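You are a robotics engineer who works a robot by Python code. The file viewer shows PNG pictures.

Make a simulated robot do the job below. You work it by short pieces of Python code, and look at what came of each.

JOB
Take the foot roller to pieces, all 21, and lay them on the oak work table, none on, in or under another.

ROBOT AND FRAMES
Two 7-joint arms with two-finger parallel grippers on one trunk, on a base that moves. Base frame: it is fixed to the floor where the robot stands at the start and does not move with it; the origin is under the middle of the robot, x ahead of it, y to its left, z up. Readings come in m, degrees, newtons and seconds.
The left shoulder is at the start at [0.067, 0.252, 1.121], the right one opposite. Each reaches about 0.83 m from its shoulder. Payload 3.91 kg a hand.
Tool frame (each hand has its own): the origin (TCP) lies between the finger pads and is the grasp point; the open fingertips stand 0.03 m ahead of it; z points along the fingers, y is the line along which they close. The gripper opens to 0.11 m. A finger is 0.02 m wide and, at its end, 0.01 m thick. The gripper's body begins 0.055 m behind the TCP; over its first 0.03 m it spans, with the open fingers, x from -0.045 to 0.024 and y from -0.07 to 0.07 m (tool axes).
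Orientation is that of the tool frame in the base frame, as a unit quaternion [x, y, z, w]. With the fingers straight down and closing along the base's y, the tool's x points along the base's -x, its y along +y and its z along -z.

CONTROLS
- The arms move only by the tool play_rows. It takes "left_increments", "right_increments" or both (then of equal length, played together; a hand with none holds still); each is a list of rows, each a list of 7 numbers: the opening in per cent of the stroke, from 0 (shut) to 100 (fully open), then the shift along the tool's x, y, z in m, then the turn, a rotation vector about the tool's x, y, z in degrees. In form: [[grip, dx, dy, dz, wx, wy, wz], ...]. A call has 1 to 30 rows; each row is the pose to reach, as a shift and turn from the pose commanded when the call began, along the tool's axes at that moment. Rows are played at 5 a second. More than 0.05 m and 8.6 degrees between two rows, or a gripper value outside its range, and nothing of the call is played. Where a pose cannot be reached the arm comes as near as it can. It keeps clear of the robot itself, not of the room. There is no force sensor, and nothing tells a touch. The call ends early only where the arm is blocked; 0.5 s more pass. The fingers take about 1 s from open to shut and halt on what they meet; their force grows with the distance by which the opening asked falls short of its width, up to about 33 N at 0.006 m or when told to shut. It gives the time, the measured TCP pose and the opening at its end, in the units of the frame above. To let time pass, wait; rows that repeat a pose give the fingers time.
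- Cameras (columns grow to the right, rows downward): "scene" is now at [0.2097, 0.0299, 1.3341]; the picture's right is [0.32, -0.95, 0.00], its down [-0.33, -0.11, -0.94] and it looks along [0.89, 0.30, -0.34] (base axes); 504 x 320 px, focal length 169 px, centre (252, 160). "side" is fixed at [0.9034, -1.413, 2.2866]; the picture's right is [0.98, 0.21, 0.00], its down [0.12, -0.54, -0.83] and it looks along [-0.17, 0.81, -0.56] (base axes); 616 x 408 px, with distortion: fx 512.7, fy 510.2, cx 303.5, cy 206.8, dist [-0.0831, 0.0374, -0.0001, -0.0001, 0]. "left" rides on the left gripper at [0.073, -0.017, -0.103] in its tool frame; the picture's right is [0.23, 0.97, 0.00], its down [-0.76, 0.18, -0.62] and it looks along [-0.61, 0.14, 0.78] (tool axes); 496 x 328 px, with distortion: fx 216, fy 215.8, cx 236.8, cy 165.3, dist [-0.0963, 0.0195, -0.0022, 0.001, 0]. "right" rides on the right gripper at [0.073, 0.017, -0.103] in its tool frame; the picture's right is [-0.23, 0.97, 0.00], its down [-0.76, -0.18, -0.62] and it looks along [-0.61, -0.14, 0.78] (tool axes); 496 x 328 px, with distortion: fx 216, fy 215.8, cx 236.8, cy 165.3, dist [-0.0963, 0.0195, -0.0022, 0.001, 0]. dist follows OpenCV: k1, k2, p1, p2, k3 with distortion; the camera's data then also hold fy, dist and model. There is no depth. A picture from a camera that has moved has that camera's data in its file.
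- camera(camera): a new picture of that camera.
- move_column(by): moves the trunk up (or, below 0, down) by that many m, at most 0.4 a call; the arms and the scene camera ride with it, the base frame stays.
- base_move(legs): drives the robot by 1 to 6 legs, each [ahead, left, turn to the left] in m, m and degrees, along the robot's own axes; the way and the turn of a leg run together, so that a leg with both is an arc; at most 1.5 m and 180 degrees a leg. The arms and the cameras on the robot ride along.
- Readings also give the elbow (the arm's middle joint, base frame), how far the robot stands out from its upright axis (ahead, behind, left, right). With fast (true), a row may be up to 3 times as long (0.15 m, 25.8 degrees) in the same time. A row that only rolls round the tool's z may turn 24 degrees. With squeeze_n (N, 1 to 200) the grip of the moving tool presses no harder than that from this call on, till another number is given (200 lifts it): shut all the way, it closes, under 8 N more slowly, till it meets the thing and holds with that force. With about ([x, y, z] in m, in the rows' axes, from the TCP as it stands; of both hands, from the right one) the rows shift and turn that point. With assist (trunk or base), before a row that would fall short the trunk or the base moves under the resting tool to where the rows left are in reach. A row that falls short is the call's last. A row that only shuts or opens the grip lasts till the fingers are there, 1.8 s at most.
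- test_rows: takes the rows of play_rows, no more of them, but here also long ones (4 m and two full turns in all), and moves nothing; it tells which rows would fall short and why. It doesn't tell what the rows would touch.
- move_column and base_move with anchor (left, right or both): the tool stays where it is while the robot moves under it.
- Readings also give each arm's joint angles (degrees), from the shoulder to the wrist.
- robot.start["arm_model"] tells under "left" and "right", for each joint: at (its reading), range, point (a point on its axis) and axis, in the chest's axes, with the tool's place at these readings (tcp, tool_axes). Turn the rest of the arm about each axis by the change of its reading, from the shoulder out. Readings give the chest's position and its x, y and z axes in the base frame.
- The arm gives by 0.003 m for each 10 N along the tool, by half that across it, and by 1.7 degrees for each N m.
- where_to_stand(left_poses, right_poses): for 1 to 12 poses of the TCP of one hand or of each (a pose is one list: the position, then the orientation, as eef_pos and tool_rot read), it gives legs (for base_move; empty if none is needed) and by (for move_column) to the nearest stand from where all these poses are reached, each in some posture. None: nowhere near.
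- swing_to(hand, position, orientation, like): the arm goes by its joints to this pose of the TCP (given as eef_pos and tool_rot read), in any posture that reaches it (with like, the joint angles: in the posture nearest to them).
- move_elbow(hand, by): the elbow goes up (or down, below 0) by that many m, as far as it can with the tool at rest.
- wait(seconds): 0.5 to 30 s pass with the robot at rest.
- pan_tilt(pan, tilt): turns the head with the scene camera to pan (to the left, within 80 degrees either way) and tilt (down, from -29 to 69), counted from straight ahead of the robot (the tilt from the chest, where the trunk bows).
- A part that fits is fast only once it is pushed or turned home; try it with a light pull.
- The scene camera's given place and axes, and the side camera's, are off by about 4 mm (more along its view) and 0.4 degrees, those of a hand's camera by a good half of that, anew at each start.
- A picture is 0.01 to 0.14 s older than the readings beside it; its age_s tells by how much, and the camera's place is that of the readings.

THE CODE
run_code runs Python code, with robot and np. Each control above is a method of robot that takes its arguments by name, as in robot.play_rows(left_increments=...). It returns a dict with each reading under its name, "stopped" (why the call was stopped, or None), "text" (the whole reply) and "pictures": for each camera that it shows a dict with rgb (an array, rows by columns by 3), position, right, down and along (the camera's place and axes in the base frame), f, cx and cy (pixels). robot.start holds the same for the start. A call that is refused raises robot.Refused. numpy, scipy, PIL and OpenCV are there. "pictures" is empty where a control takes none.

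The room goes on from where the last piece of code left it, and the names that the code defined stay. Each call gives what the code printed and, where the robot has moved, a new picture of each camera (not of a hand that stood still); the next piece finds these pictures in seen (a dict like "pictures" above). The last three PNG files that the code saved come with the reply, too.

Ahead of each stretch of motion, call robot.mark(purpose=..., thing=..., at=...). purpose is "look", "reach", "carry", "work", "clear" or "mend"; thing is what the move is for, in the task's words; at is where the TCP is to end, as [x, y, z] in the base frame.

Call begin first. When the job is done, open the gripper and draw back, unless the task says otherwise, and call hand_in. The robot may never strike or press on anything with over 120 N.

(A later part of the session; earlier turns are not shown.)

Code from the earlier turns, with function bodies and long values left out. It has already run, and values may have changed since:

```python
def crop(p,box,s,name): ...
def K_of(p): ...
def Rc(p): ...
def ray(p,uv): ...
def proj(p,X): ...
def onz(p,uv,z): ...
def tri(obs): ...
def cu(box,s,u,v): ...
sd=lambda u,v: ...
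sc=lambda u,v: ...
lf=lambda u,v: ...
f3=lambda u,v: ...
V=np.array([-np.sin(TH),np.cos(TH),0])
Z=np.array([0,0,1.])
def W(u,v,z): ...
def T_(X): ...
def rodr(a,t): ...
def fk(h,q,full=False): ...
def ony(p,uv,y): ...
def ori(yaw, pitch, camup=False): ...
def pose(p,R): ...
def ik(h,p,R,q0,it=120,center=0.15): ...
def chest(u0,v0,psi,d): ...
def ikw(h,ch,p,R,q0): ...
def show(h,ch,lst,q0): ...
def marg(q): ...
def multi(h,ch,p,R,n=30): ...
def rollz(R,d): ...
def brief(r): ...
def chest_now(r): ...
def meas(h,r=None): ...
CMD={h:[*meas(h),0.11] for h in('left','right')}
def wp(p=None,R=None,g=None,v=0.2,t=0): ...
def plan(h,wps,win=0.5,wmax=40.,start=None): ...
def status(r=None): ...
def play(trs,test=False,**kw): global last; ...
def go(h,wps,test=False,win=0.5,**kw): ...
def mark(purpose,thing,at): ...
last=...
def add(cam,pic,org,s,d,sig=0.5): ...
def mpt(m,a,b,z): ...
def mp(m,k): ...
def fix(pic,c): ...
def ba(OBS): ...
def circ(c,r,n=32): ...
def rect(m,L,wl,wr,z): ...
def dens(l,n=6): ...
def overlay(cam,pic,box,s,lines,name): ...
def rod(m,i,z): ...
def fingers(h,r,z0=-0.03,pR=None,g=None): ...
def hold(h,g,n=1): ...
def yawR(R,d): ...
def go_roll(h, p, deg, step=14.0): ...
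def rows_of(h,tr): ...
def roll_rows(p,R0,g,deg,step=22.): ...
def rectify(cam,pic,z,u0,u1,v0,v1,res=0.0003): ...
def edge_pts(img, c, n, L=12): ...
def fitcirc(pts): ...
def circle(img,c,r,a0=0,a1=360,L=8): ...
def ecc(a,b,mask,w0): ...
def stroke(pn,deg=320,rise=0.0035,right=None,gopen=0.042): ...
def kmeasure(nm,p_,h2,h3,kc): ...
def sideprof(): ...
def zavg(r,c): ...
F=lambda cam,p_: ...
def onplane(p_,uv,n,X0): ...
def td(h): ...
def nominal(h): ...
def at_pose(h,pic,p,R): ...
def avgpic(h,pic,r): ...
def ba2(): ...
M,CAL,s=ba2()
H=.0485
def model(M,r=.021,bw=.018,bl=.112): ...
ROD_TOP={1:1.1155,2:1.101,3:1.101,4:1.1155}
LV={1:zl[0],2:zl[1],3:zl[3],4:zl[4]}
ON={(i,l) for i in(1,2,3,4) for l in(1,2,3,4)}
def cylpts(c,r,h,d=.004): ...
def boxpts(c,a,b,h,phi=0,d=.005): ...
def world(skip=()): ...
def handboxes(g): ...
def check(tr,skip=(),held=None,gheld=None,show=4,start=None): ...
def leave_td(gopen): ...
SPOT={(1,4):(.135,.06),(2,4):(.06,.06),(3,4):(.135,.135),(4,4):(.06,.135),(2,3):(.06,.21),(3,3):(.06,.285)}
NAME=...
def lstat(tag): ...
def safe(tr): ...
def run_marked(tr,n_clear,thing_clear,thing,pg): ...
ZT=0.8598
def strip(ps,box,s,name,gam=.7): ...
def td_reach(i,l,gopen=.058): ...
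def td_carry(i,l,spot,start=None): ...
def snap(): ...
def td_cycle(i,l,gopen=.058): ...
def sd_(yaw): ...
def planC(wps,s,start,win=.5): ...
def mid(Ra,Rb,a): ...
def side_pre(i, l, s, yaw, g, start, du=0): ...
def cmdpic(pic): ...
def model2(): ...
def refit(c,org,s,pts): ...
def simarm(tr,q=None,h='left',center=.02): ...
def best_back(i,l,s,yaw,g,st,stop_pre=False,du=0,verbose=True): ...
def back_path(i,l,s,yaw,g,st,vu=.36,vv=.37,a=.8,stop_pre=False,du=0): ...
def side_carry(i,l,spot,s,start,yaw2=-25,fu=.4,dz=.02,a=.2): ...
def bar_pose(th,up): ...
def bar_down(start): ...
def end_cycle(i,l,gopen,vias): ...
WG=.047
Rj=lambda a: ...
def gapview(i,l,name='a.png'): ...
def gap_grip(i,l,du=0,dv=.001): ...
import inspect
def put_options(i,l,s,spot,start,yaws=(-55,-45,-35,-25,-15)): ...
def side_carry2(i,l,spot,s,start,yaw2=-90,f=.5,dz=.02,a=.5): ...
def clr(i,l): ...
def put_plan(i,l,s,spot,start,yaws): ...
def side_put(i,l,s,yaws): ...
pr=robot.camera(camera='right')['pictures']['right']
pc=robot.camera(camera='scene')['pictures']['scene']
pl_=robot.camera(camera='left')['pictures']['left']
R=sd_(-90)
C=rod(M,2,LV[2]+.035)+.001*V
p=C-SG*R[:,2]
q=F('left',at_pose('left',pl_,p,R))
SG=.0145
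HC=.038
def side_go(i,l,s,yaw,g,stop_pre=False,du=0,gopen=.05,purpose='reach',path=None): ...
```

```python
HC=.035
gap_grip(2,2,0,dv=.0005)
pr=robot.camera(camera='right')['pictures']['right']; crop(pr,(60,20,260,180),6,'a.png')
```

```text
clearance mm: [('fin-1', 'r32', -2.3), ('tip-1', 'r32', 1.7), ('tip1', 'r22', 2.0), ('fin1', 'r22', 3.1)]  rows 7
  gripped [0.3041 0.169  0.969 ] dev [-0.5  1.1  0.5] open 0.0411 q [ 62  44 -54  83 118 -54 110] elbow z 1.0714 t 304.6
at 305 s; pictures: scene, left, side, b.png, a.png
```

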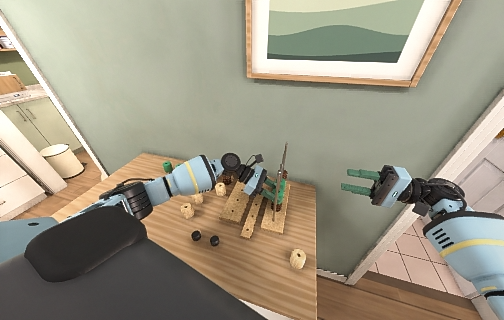

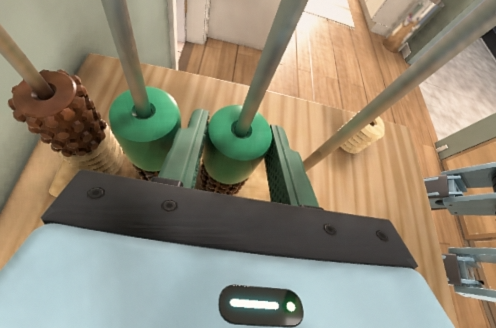

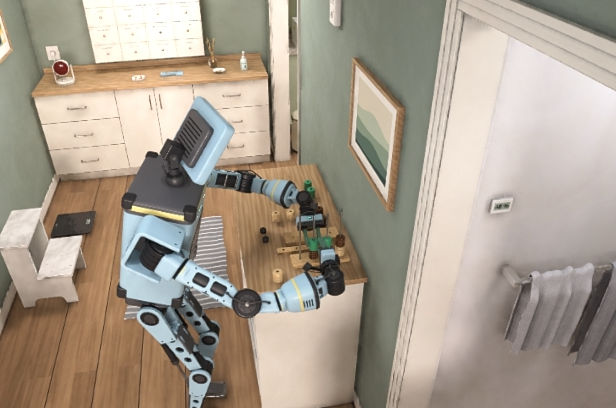

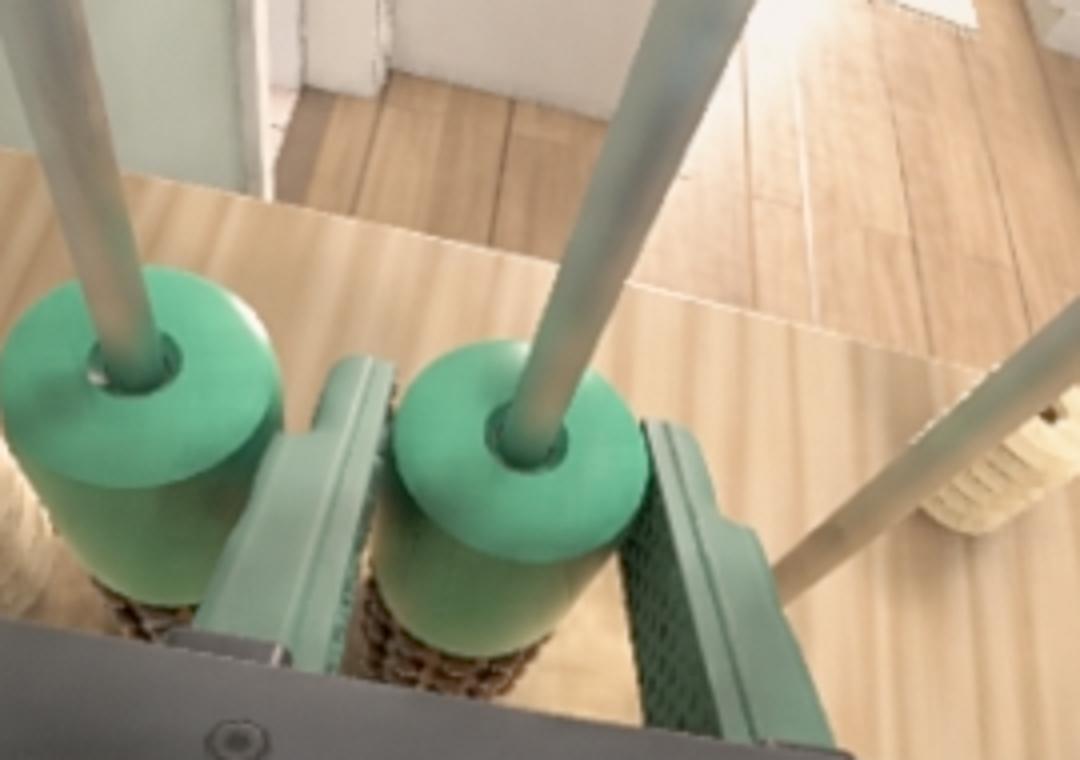

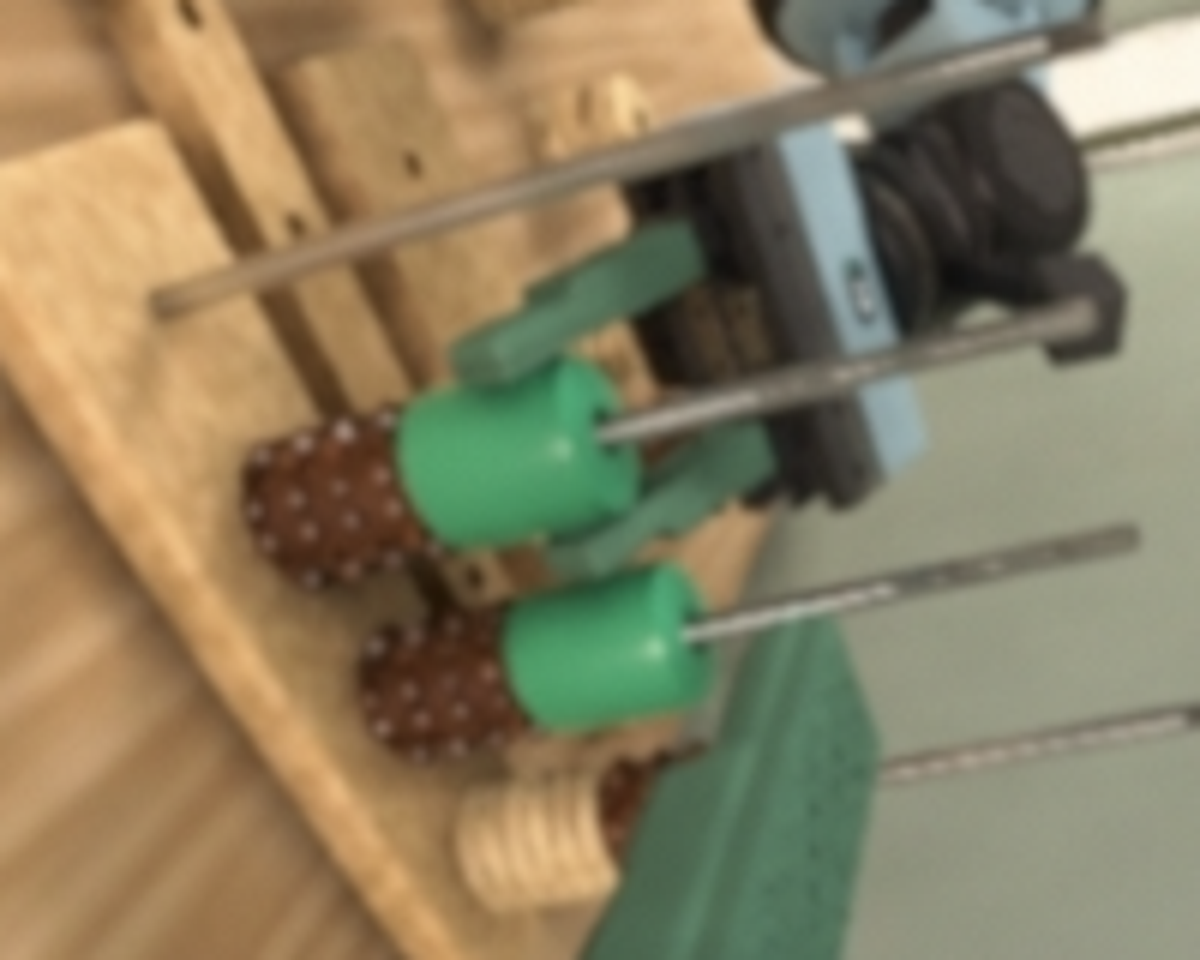

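```python
p,R,g=CMD['left']; C=p+SG*R[:,2]; OFF=C[2]-LV[2]
tr=planC([wp(C+.02*Z,v=.08),wp(C+.125*Z,v=.14)],SG,tuple(CMD['left']),.3)
a=snap(); mark('carry','green roller of rod 2, level 2',W(.40,.56,ZT+OFF)); play({'left':tr}); lstat('lifted'); b=snap(); strip([a,b],(175,50,300,210),5,'a.png')
pr=robot.camera(camera='right')['pictures']['right']; crop(pr,(100,0,330,160),5,'b.png')
```

```text
lifted [0.3053 0.1682 1.093 ] dev [ 0.7  0.3 -0.5] open 0.0411 q [ 73  48 -54  91 117 -58 126] elbow z 1.1261 t 306.4
at 306 s; pictures: scene, left, side, a.png, b.png
```

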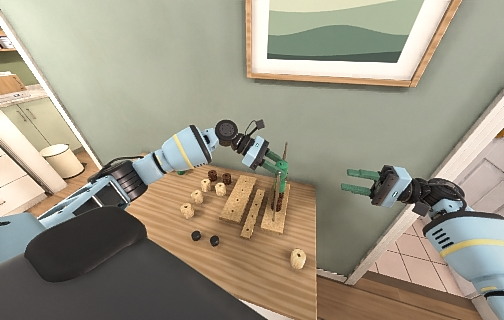

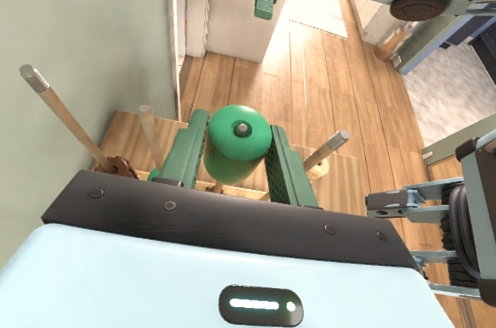

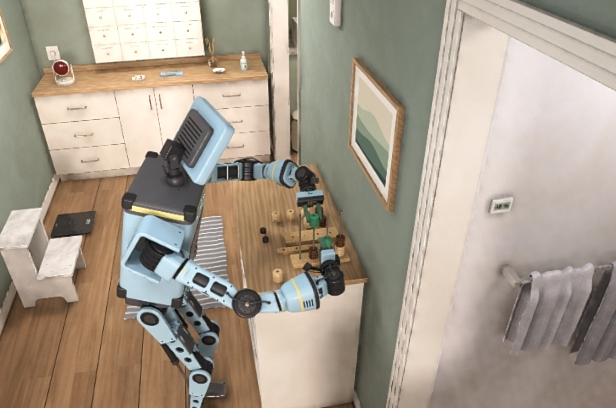

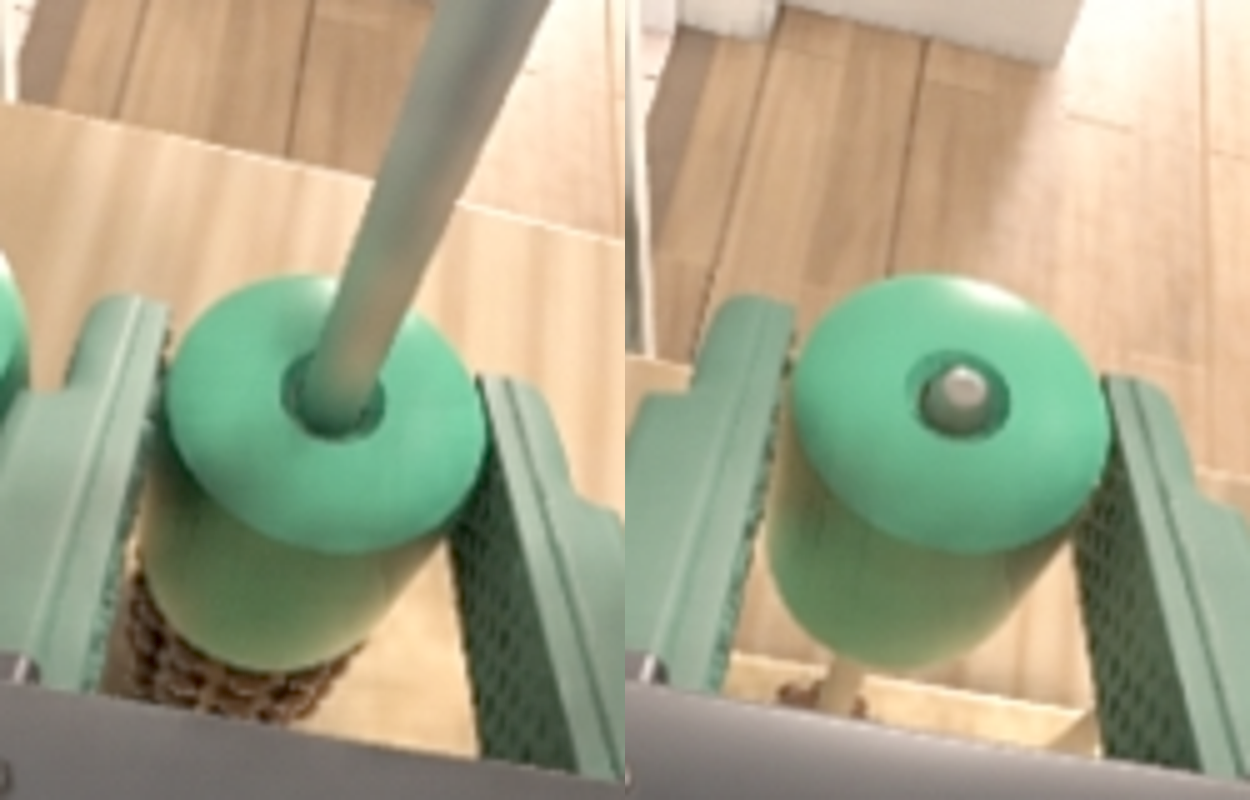

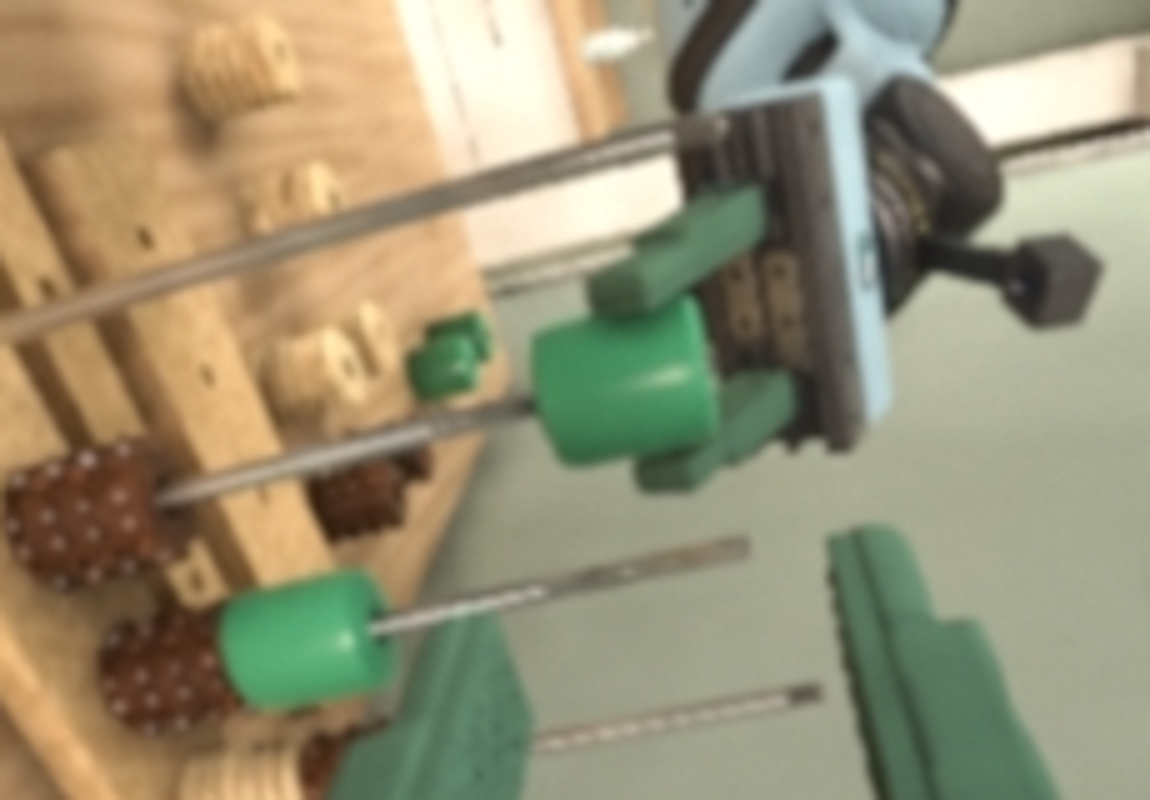

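```python
def heldof(i,l,s,R,off): return (np.array([0,0,s])-R.T@Z*off,['rod%d'%i,'bar','base']+['r%d%d'%(i,k) for k in range(1,l)])
def side_carry(i,l,spot,s,start,yaw2=-25,fu=.4,dz=.02,a=.2):
    p,R,g=start; C=p+s*R[:,2]; off=OFF; tg=T_(C); pl=W(*spot,ZT+off); R2=sd_(yaw2); ztop=ROD_TOP[i]+off+.04
    wps=([wp(C+.02*Z,v=.08)] if C[2]<1 else [])+[wp(np.r_[C[:2],ztop],v=.14),wp(W(tg[0]+fu*(max(spot[0],.33)-tg[0])*(tg[0]<.4),.26,ztop-dz),mid(R,R2,a),v=.2),wp(pl+.095*Z-.025*V,R2,v=.22),wp(pl+.025*Z,v=.16),wp(pl,v=.06)]
    return planC(wps,s,start),pl-s*R2[:,2],heldof(i,l,s,R,off)
def side_carry2(i,l,spot,s,start,yaw2=-90,f=.5,dz=.02,a=.5):
    p,R,g=start; C=p+s*R[:,2]; off=OFF; tg=T_(C); pl=W(*spot,ZT+off); R2=sd_(yaw2); ztop=ROD_TOP[i]+off+.04
    top=np.r_[C[:2],ztop]; via=top+f*(pl-top); via[2]=ztop-dz
    back=(top-pl); back[2]=0; back/=np.linalg.norm(back)
    wps=([wp(C+.02*Z,v=.08)] if C[2]<1 else [])+[wp(top,v=.14),wp(via,mid(R,R2,a),v=.2),wp(pl+.085*Z+.005*back,R2,v=.22),wp(pl+.025*Z,v=.16),wp(pl,v=.06)]
    return planC(wps,s,start),pl-s*R2[:,2],heldof(i,l,s,R,off)
put_plan_src=inspect.getsource(put_plan).replace('gp>.002','gp>-.001'); exec(put_plan_src)
side_put(2,2,SG,(-35,-30,-25,-20))
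```

```text
30.2 (-35, 0.7, 0.07) 74.0 [ 37.  61. -28.  57. 135. -40.  98.] [-0.0374  0.6053  1.0816] gap 9000.0 rest -1.0 ('body', np.str_('put8')) rows 21
  31.2 (-35, 0.7, 0.02) 75.0 [ 37.  61. -29.  57. 135. -40.  97.] [-0.037   0.6059  1.083 ] gap 9000.0 rest -1.0 ('body', np.str_('put8')) rows 21
  31.5 (-35, 0.3, 0.07) 75.0 [ 37.  61. -29.  57. 135. -40.  97.] [-0.037   0.6059  1.083 ] gap 9000.0 rest -1.0 ('body', np.str_('put8')) rows 21
  32.0 (-30, 0.7, 0.07) 76.0 [ 34.  63. -28.  62. 135. -31. 103.] [-0.0481  0.6135  1.0859] gap 9000.0 rest 5.0 ('body', np.str_('put8')) rows 21
  32.8 (-30, 0.7, 0.02) 77.0 [ 34.  63. -29.  62. 136. -31. 102.] [-0.0476  0.6141  1.0875] gap 9000.0 rest 5.0 ('body', np.str_('put8')) rows 21
  33.1 (-30, 0.3, 0.07) 77.0 [ 34.  63. -29.  62. 136. -31. 102.] [-0.0477  0.614   1.0874] gap 9000.0 rest 5.0 ('body', np.str_('put8')) rows 21
  33.9 (-25, 0.7, 0.07) 78.0 [ 32.  65. -30.  67. 133. -23. 109.] [-0.0554  0.62    1.0914] gap 9000.0 rest 13.0 ('body', np.str_('put8')) rows 21
rows 21 | every row is in reach
  set down [0.3888 0.5659 0.9016] dev [0.6 0.4 0.2] open 0.0411 q [ 34  66 -34  67 138 -22 105] elbow z 1.0988 t 310.9
at 311 s; pictures: scene, left, side, a.png
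```

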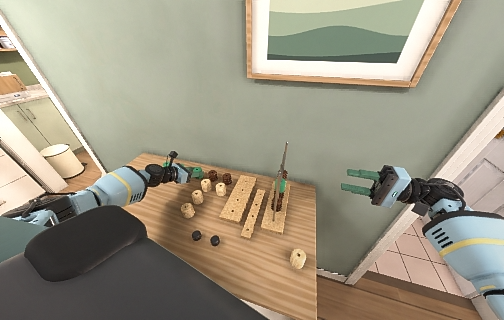

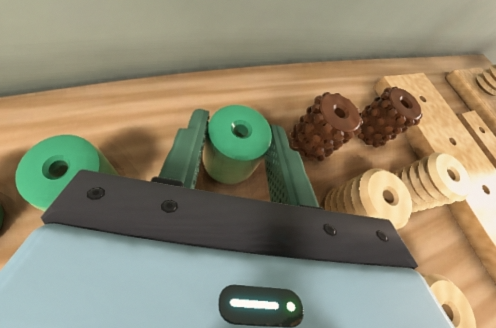

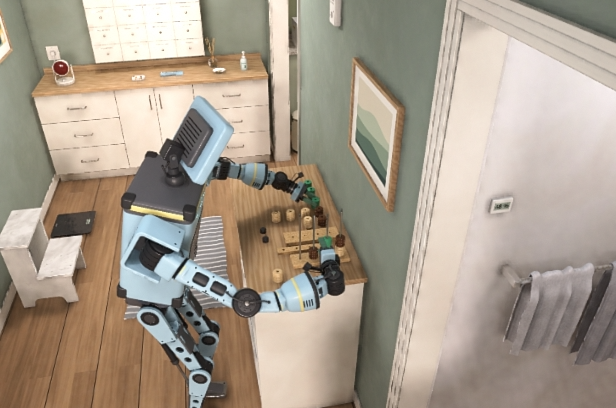

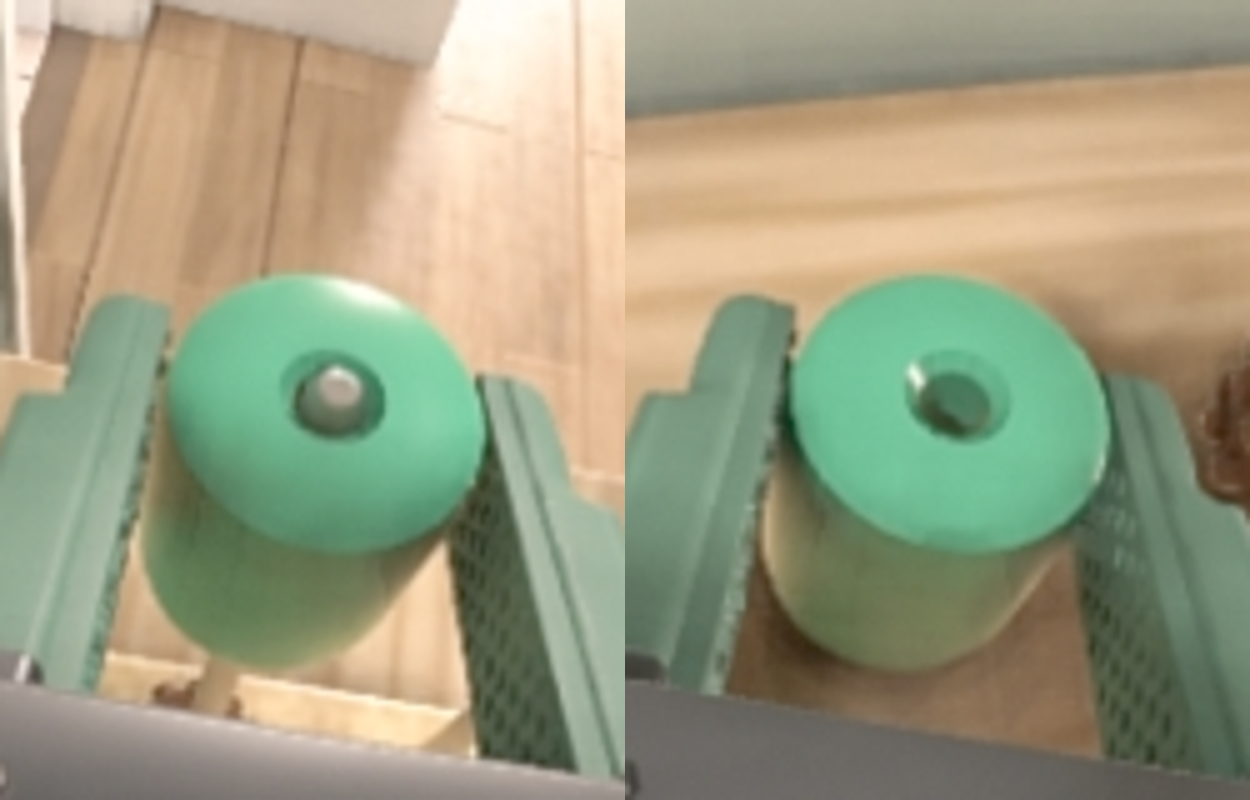

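```python
side_go(3,2,SG,-90,WG,stop_pre=True,gopen=.051); c=gapview(3,2)
```

```text
23.8 (0.4, 0.34, 0.6) 75.0 15 [ 66.  40. -48.  66. 119. -68. 104.] [0.0742 0.4979 1.0866]
  25.0 (0.4, 0.34, 0.8) 75.0 16 [ 66.  40. -47.  66. 117. -68. 104.] [0.0736 0.4964 1.084 ]
  25.5 (0.34, 0.34, 0.8) 76.0 16 [ 65.  40. -46.  66. 117. -69. 105.] [0.0733 0.4957 1.0828]
  clearance mm: [('tip-1', 'put11', 4.0), ('tip1', 'put11', 4.1), ('fin1', 'put11', 4.9), ('fin-1', 'put11', 5.2)]  rows 15
rows 15 | every row is in reach
  pre [0.3624 0.2167 0.9948] dev [0.6 0.2 1.4] open 0.0476 q [ 68  42 -52  66 122 -66 103] elbow z 1.0935 t 314.9
at 315 s; pictures: scene, left, side, a.png, b.png
```

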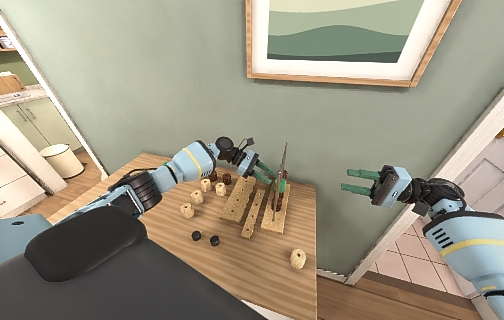

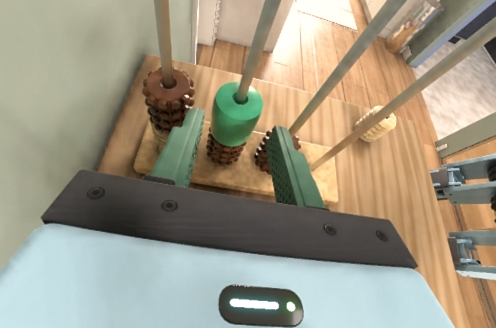

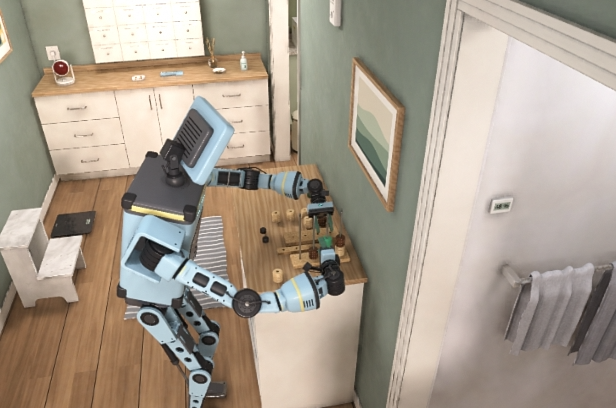

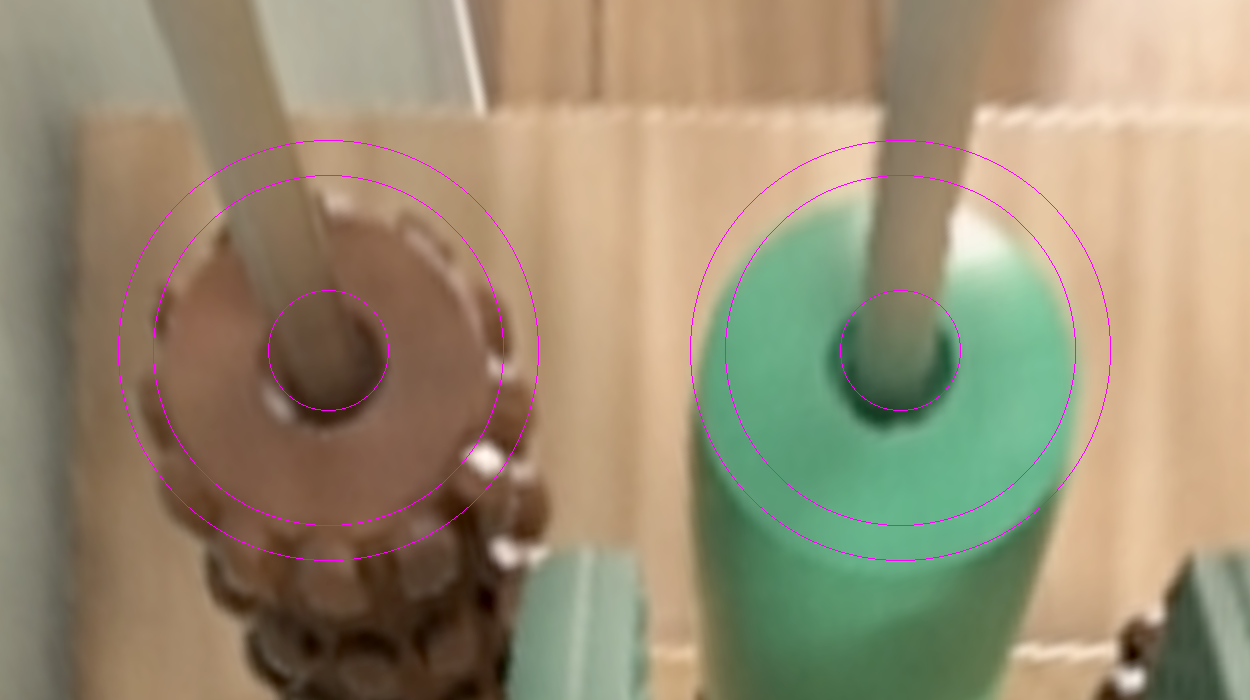

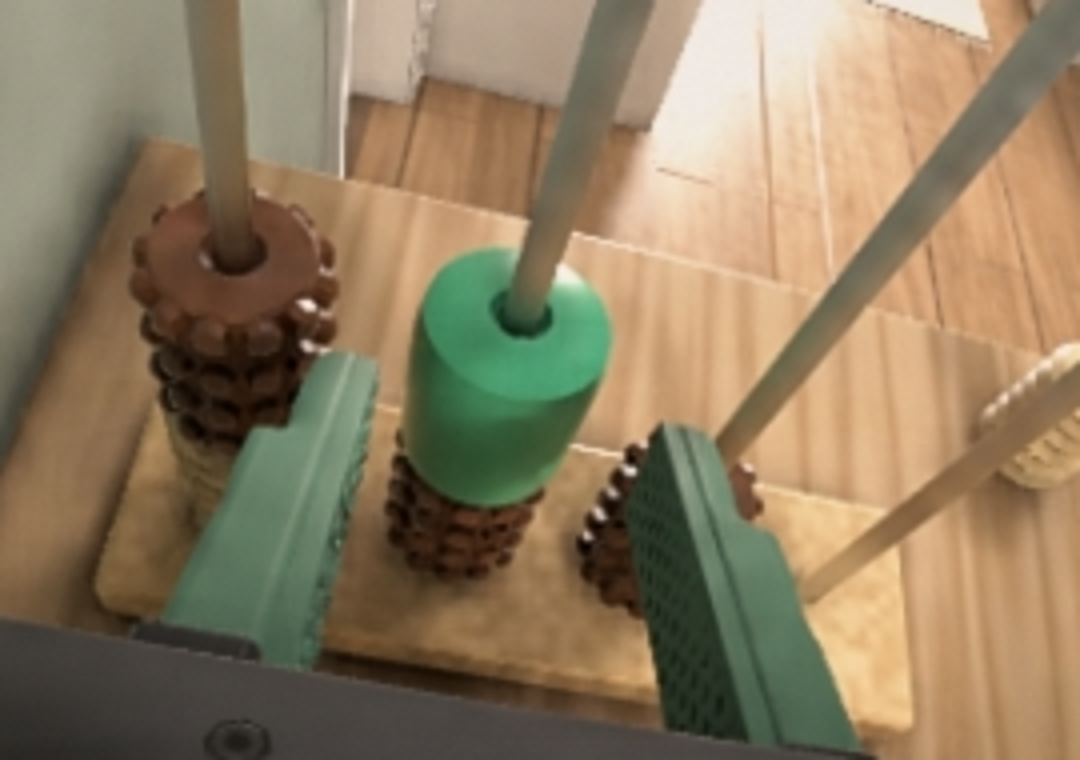

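```python
gap_grip(3,2,0,dv=.001); OFF=.035
side_put(3,2,SG,(-75,-70,-65,-60))
```

```text
clearance mm: [('fin-1', 'r42', -2.3), ('tip-1', 'r42', 1.7), ('tip1', 'r32', 2.0), ('fin1', 'r32', 3.1)]  rows 7
  gripped [0.3619 0.1683 0.967 ] dev [ 0.1 -0.1 -1.5] open 0.0413 q [ 67  36 -53  64 119 -62 104] elbow z 1.0782 t 317.4
  35.7 (-65, 0.3, 0.07) 71.0 [ 46.  58. -29.  37. 132. -79.  77.] [-0.0089  0.59    1.0866] gap 0.2 rest 13.2 ('tip-1', np.str_('put11')) rows 26
rows 26 | every row is in reach
  set down [0.3249 0.5667 0.9024] dev [0.4 0.  1. ] open 0.0413 q [ 49  60 -39  37 140 -78  75] elbow z 1.099 t 322.9
at 323 s; pictures: scene, left, side, b.png, a.png
```

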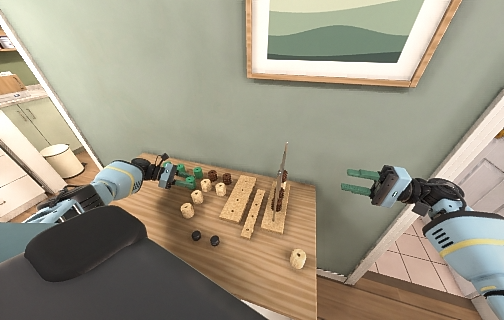

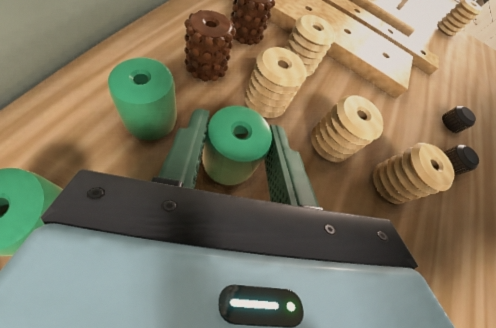

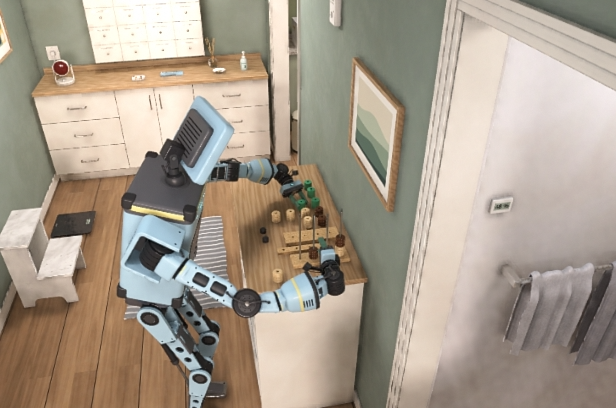

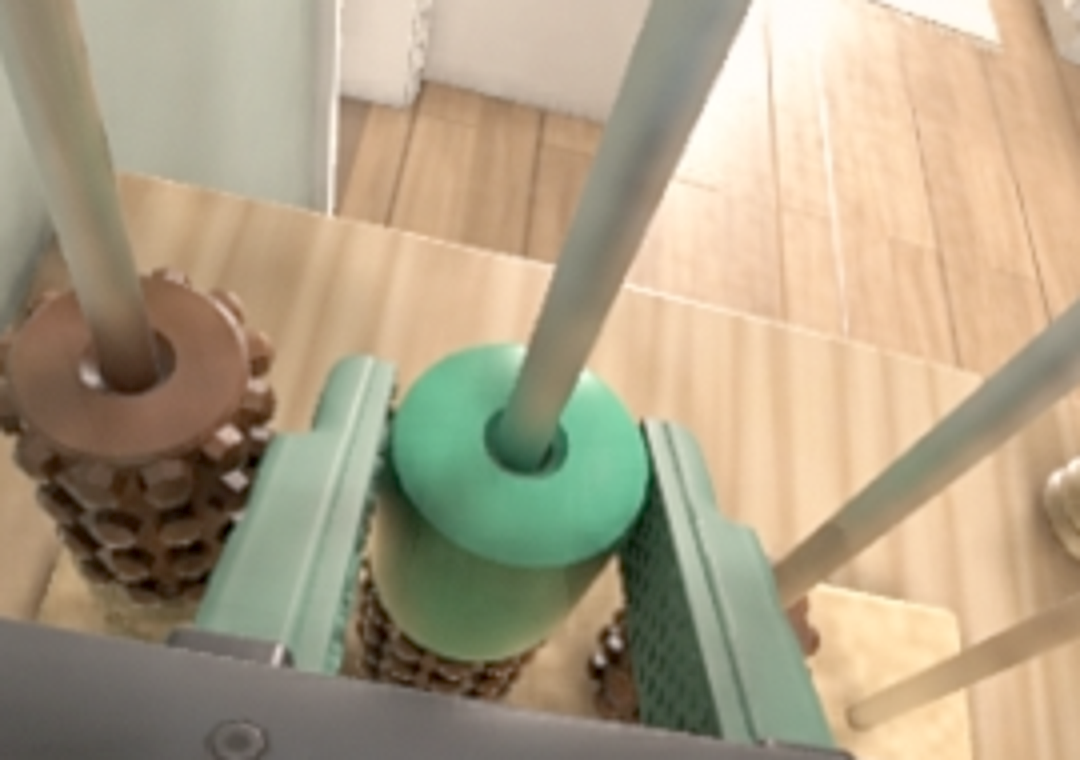

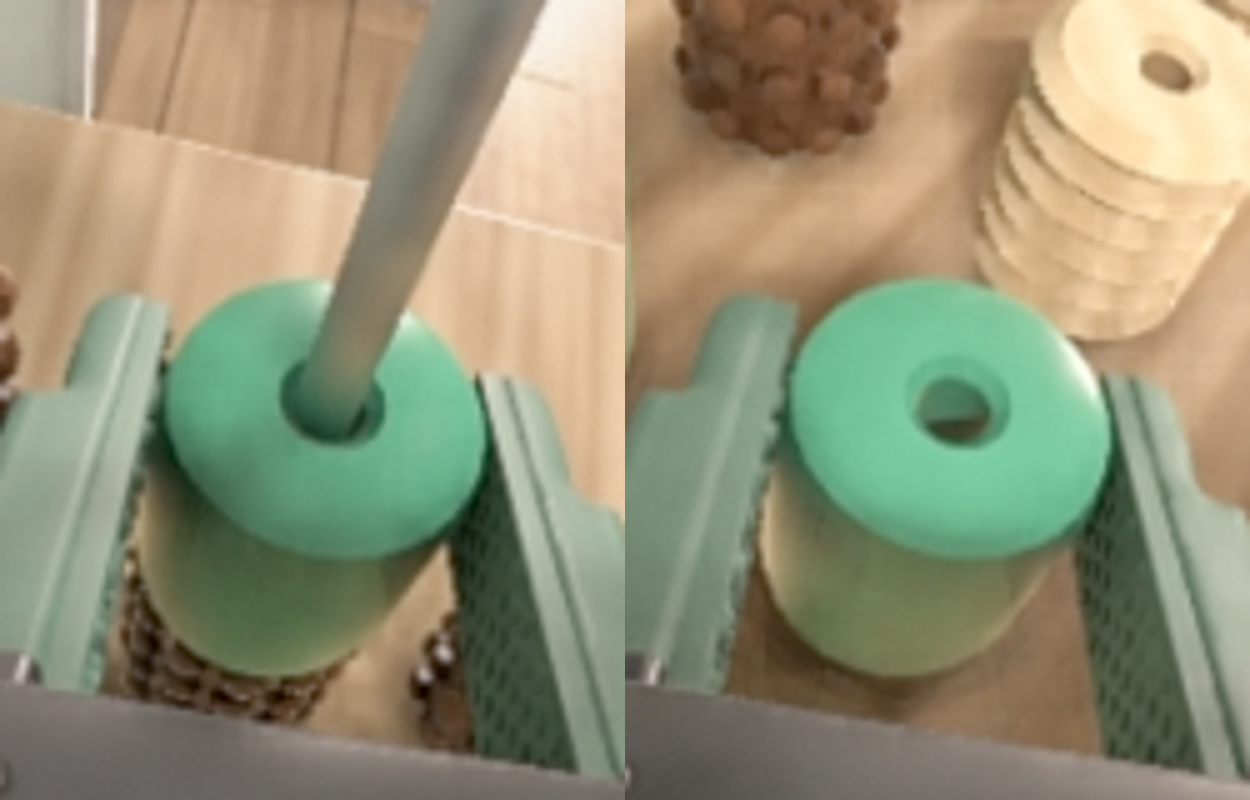

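```python
HC=.032
side_go(4,2,.008,-84,.06,gopen=.053); OFF=.032
a=snap(); strip([a],(110,20,380,210),4,'b.png')
side_put(4,2,.008,(-90,-85,-80))
```

```text
24.0 (0.4, 0.34, 0.8) 67.0 18 [ 71.  26. -47.  45. 112. -65. 100.] [0.1059 0.415  1.0845]
  24.1 (0.4, 0.34, 1.0) 67.0 18 [ 71.  26. -47.  45. 112. -65. 100.] [0.1059 0.415  1.0846]
  24.2 (0.4, 0.34, 0.6) 68.0 18 [ 71.  26. -47.  45. 113. -65. 100.] [0.106  0.4152 1.0848]
  clearance mm: [('tip-1', 'put12', 5.0), ('tip1', 'put12', 5.1), ('fin1', 'put12', 5.9), ('fin-1', 'put12', 6.1)]  rows 18
rows 18 | every row is in reach
  gripped [0.4185 0.1608 0.9622] dev [ 0.2 -0.8 -0.3] open 0.0413 q [ 74  28 -55  45 120 -62  98] elbow z 1.0927 t 328.7
  37.9 (-85, 0.3, 0.07) 72.0 [ 48.  59. -37.  35. 133. -96.  64.] [-0.0088  0.5937  1.0926] gap 9000.0 rest 10.8 ('fin-1', np.str_('put12')) rows 27
rows 27 | every row is in reach
  set down [0.2577 0.5629 0.8983] dev [-1.6  0.8  2.9] open 0.0407 q [ 51  61 -46  35 139 -95  63] elbow z 1.1004 t 334.5
at 335 s; pictures: scene, left, side, b.png, a.png
```

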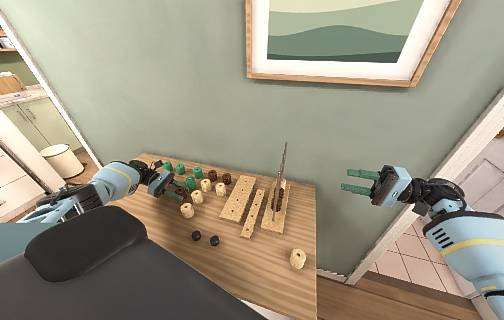

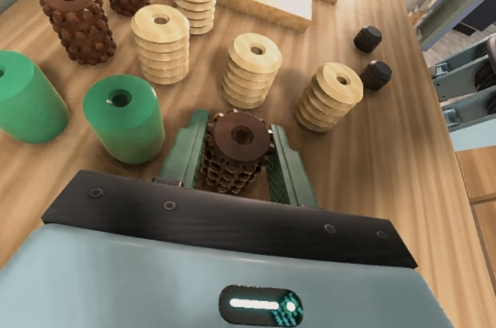

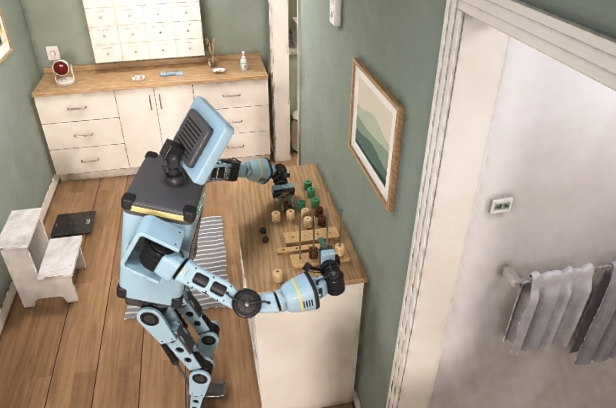

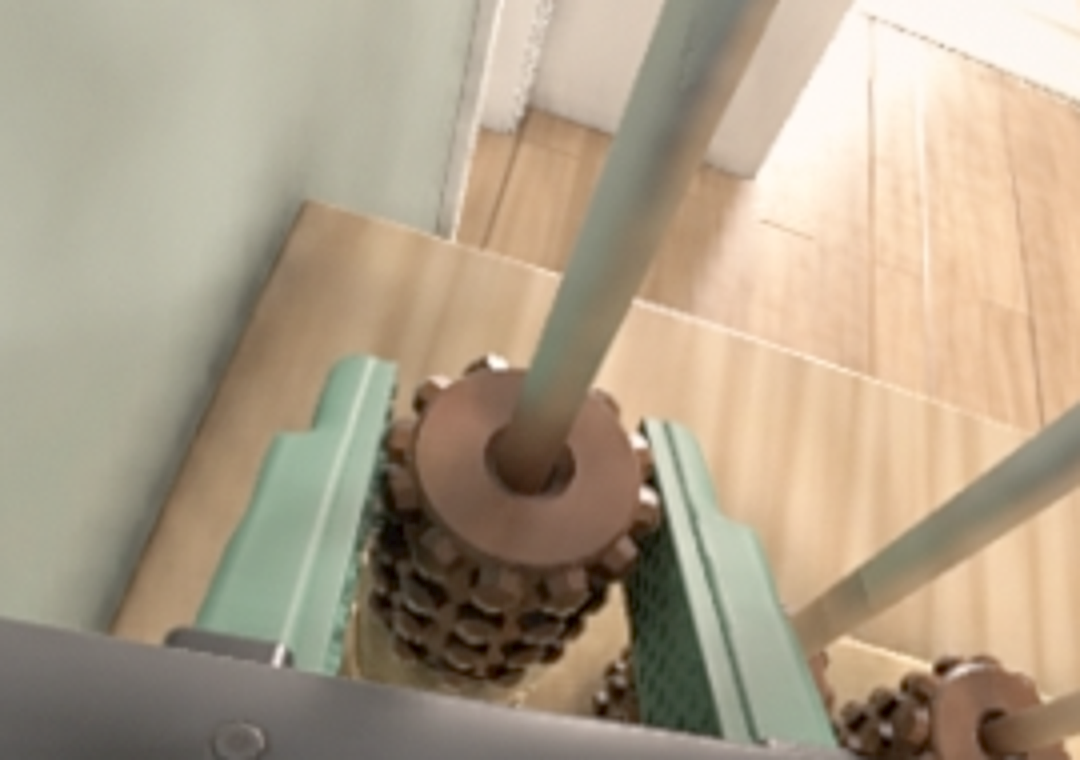

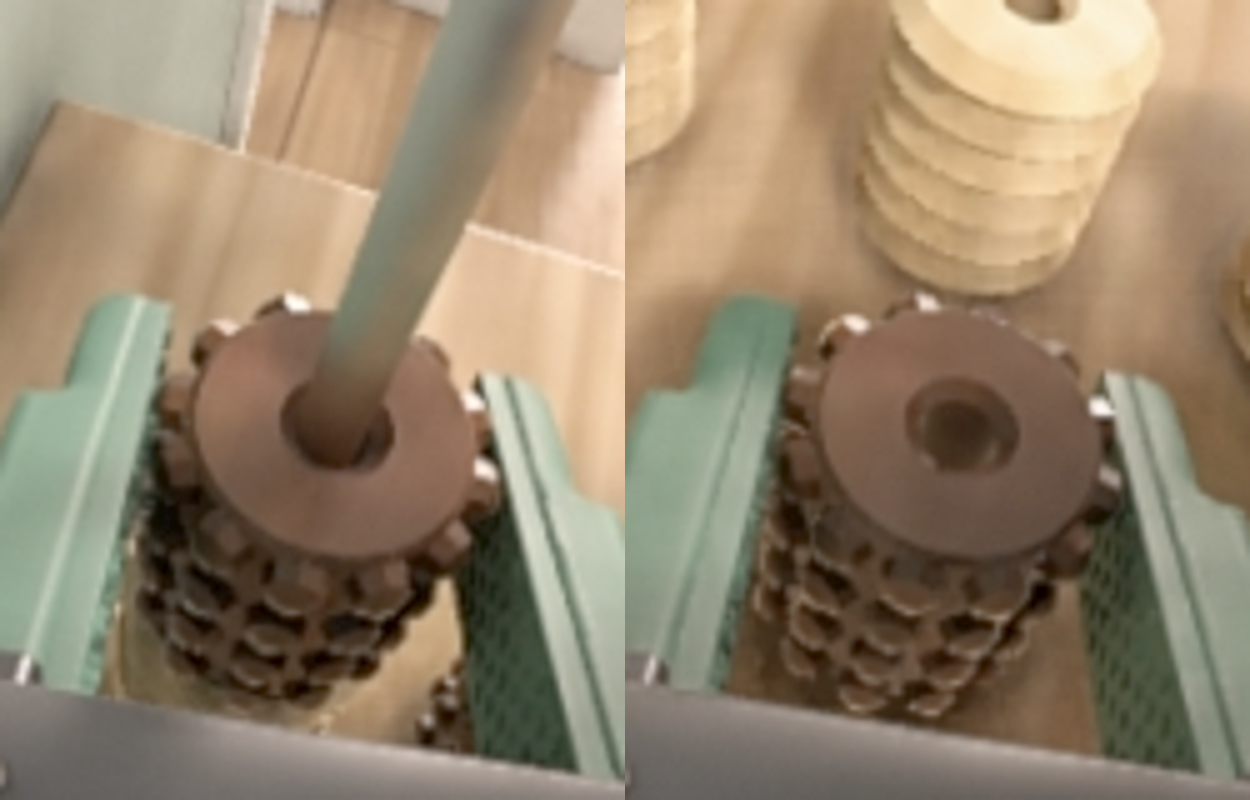

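```python
HC=.035
side_go(2,1,SG,-90,WG,stop_pre=True,gopen=.051); c=gapview(2,1)
```

```text
21.0 (0.28, 0.5, 1.0) 69.0 15 [ 55.  46. -48.  79. 119. -59. 103.] [0.0343 0.5312 1.0637]
  21.0 (0.28, 0.5, 0.8) 69.0 15 [ 55.  46. -48.  79. 119. -59. 103.] [0.0343 0.5312 1.0637]
  21.0 (0.28, 0.5, 0.6) 69.0 15 [ 55.  46. -48.  79. 119. -59. 103.] [0.0341 0.531  1.0632]
  clearance mm: [('tip-1', 'put13', 4.0), ('fin-1', 'put13', 4.0), ('fin1', 'put13', 4.0), ('tip1', 'put13', 4.0)]  rows 15
rows 15 | every row is in reach
  pre [0.3055 0.2151 0.9445] dev [ 0.9 -1.3 -0.4] open 0.0477 q [ 61  49 -57  79 126 -56 101] elbow z 1.08 t 338.5
at 339 s; pictures: scene, left, side, a.png, b.png
```

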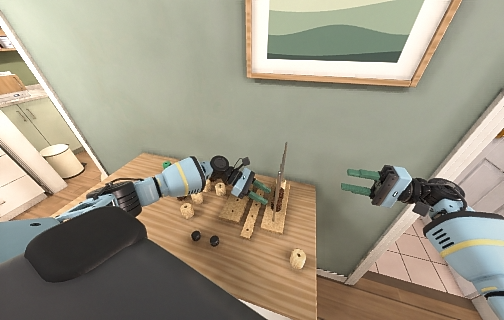

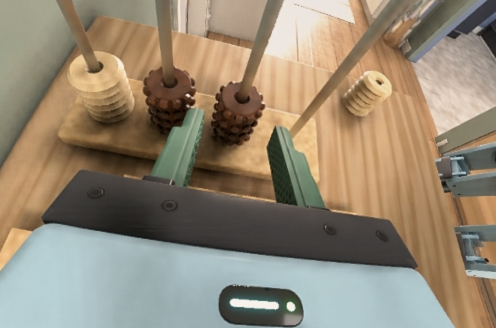

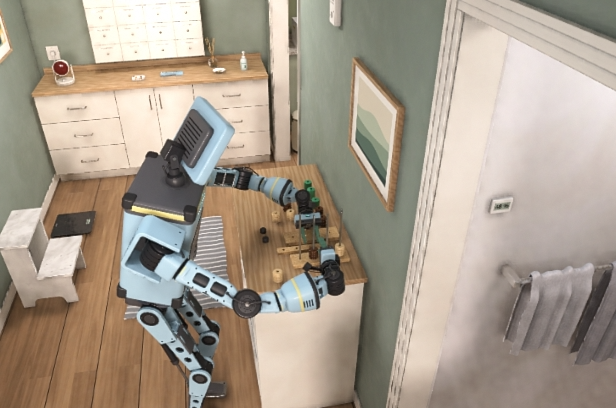

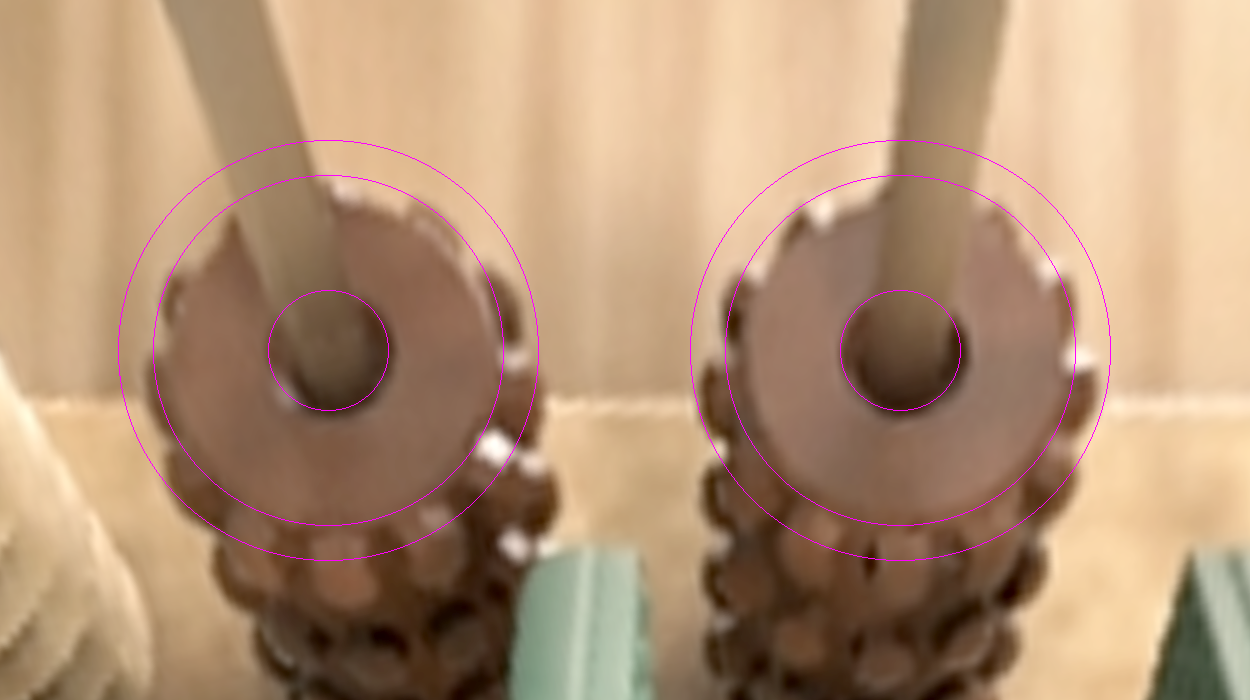

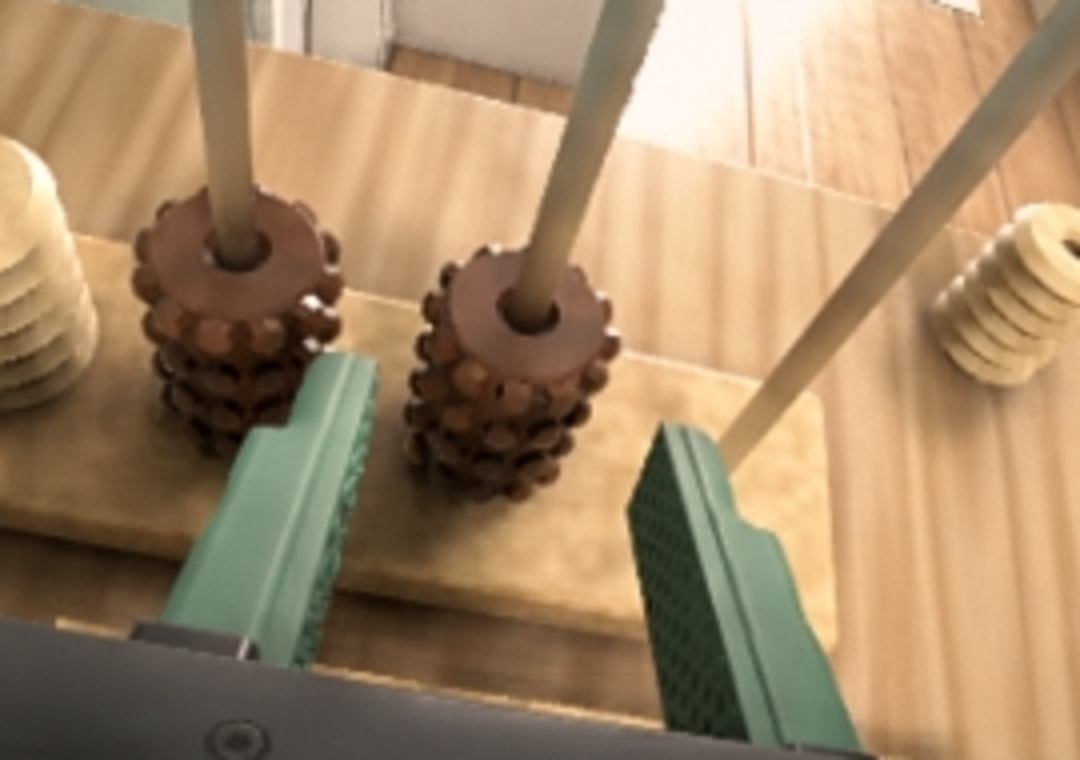

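```python
SPOT.update({(2,1):(.14,.135),(3,1):(.065,.135),(4,1):(.085,.215)})
gap_grip(2,1,-.0004,dv=.0003); OFF=.035
side_put(2,1,SG,(-100,-90))
```

```text
clearance mm: [('fin-1', 'r31', -1.9), ('tip-1', 'r21', 1.6), ('tip1', 'r21', 2.4), ('fin1', 'r21', 3.5)]  rows 7
  gripped [0.3038 0.1677 0.9199] dev [-0.4  0.  -0.1] open 0.0412 q [ 60  43 -59  77 122 -52 102] elbow z 1.0648 t 340.8
  31.3 (-100, 0.6, 0.02) 59.0 [ 49.  53. -63. 106. 115. -41. 107.] [0.0009 0.5619 1.0578] gap 0.1 rest 5.0 ('held', np.str_('rod1')) rows 24
  31.7 (-100, 0.7, 0) 59.0 [ 49.  53. -64. 106. 115. -41. 106.] [0.0014 0.562  1.0585] gap 0.1 rest 12.9 ('bump', np.str_('base')) rows 24
rows 24 | every row is in reach
  set down [0.1418 0.1473 0.9014] dev [-0.4 -0.4  0. ] open 0.0412 q [ 51  53 -66 106 116 -40 106] elbow z 1.0657 t 345.9
at 346 s; pictures: scene, left, side, b.png, a.png
```

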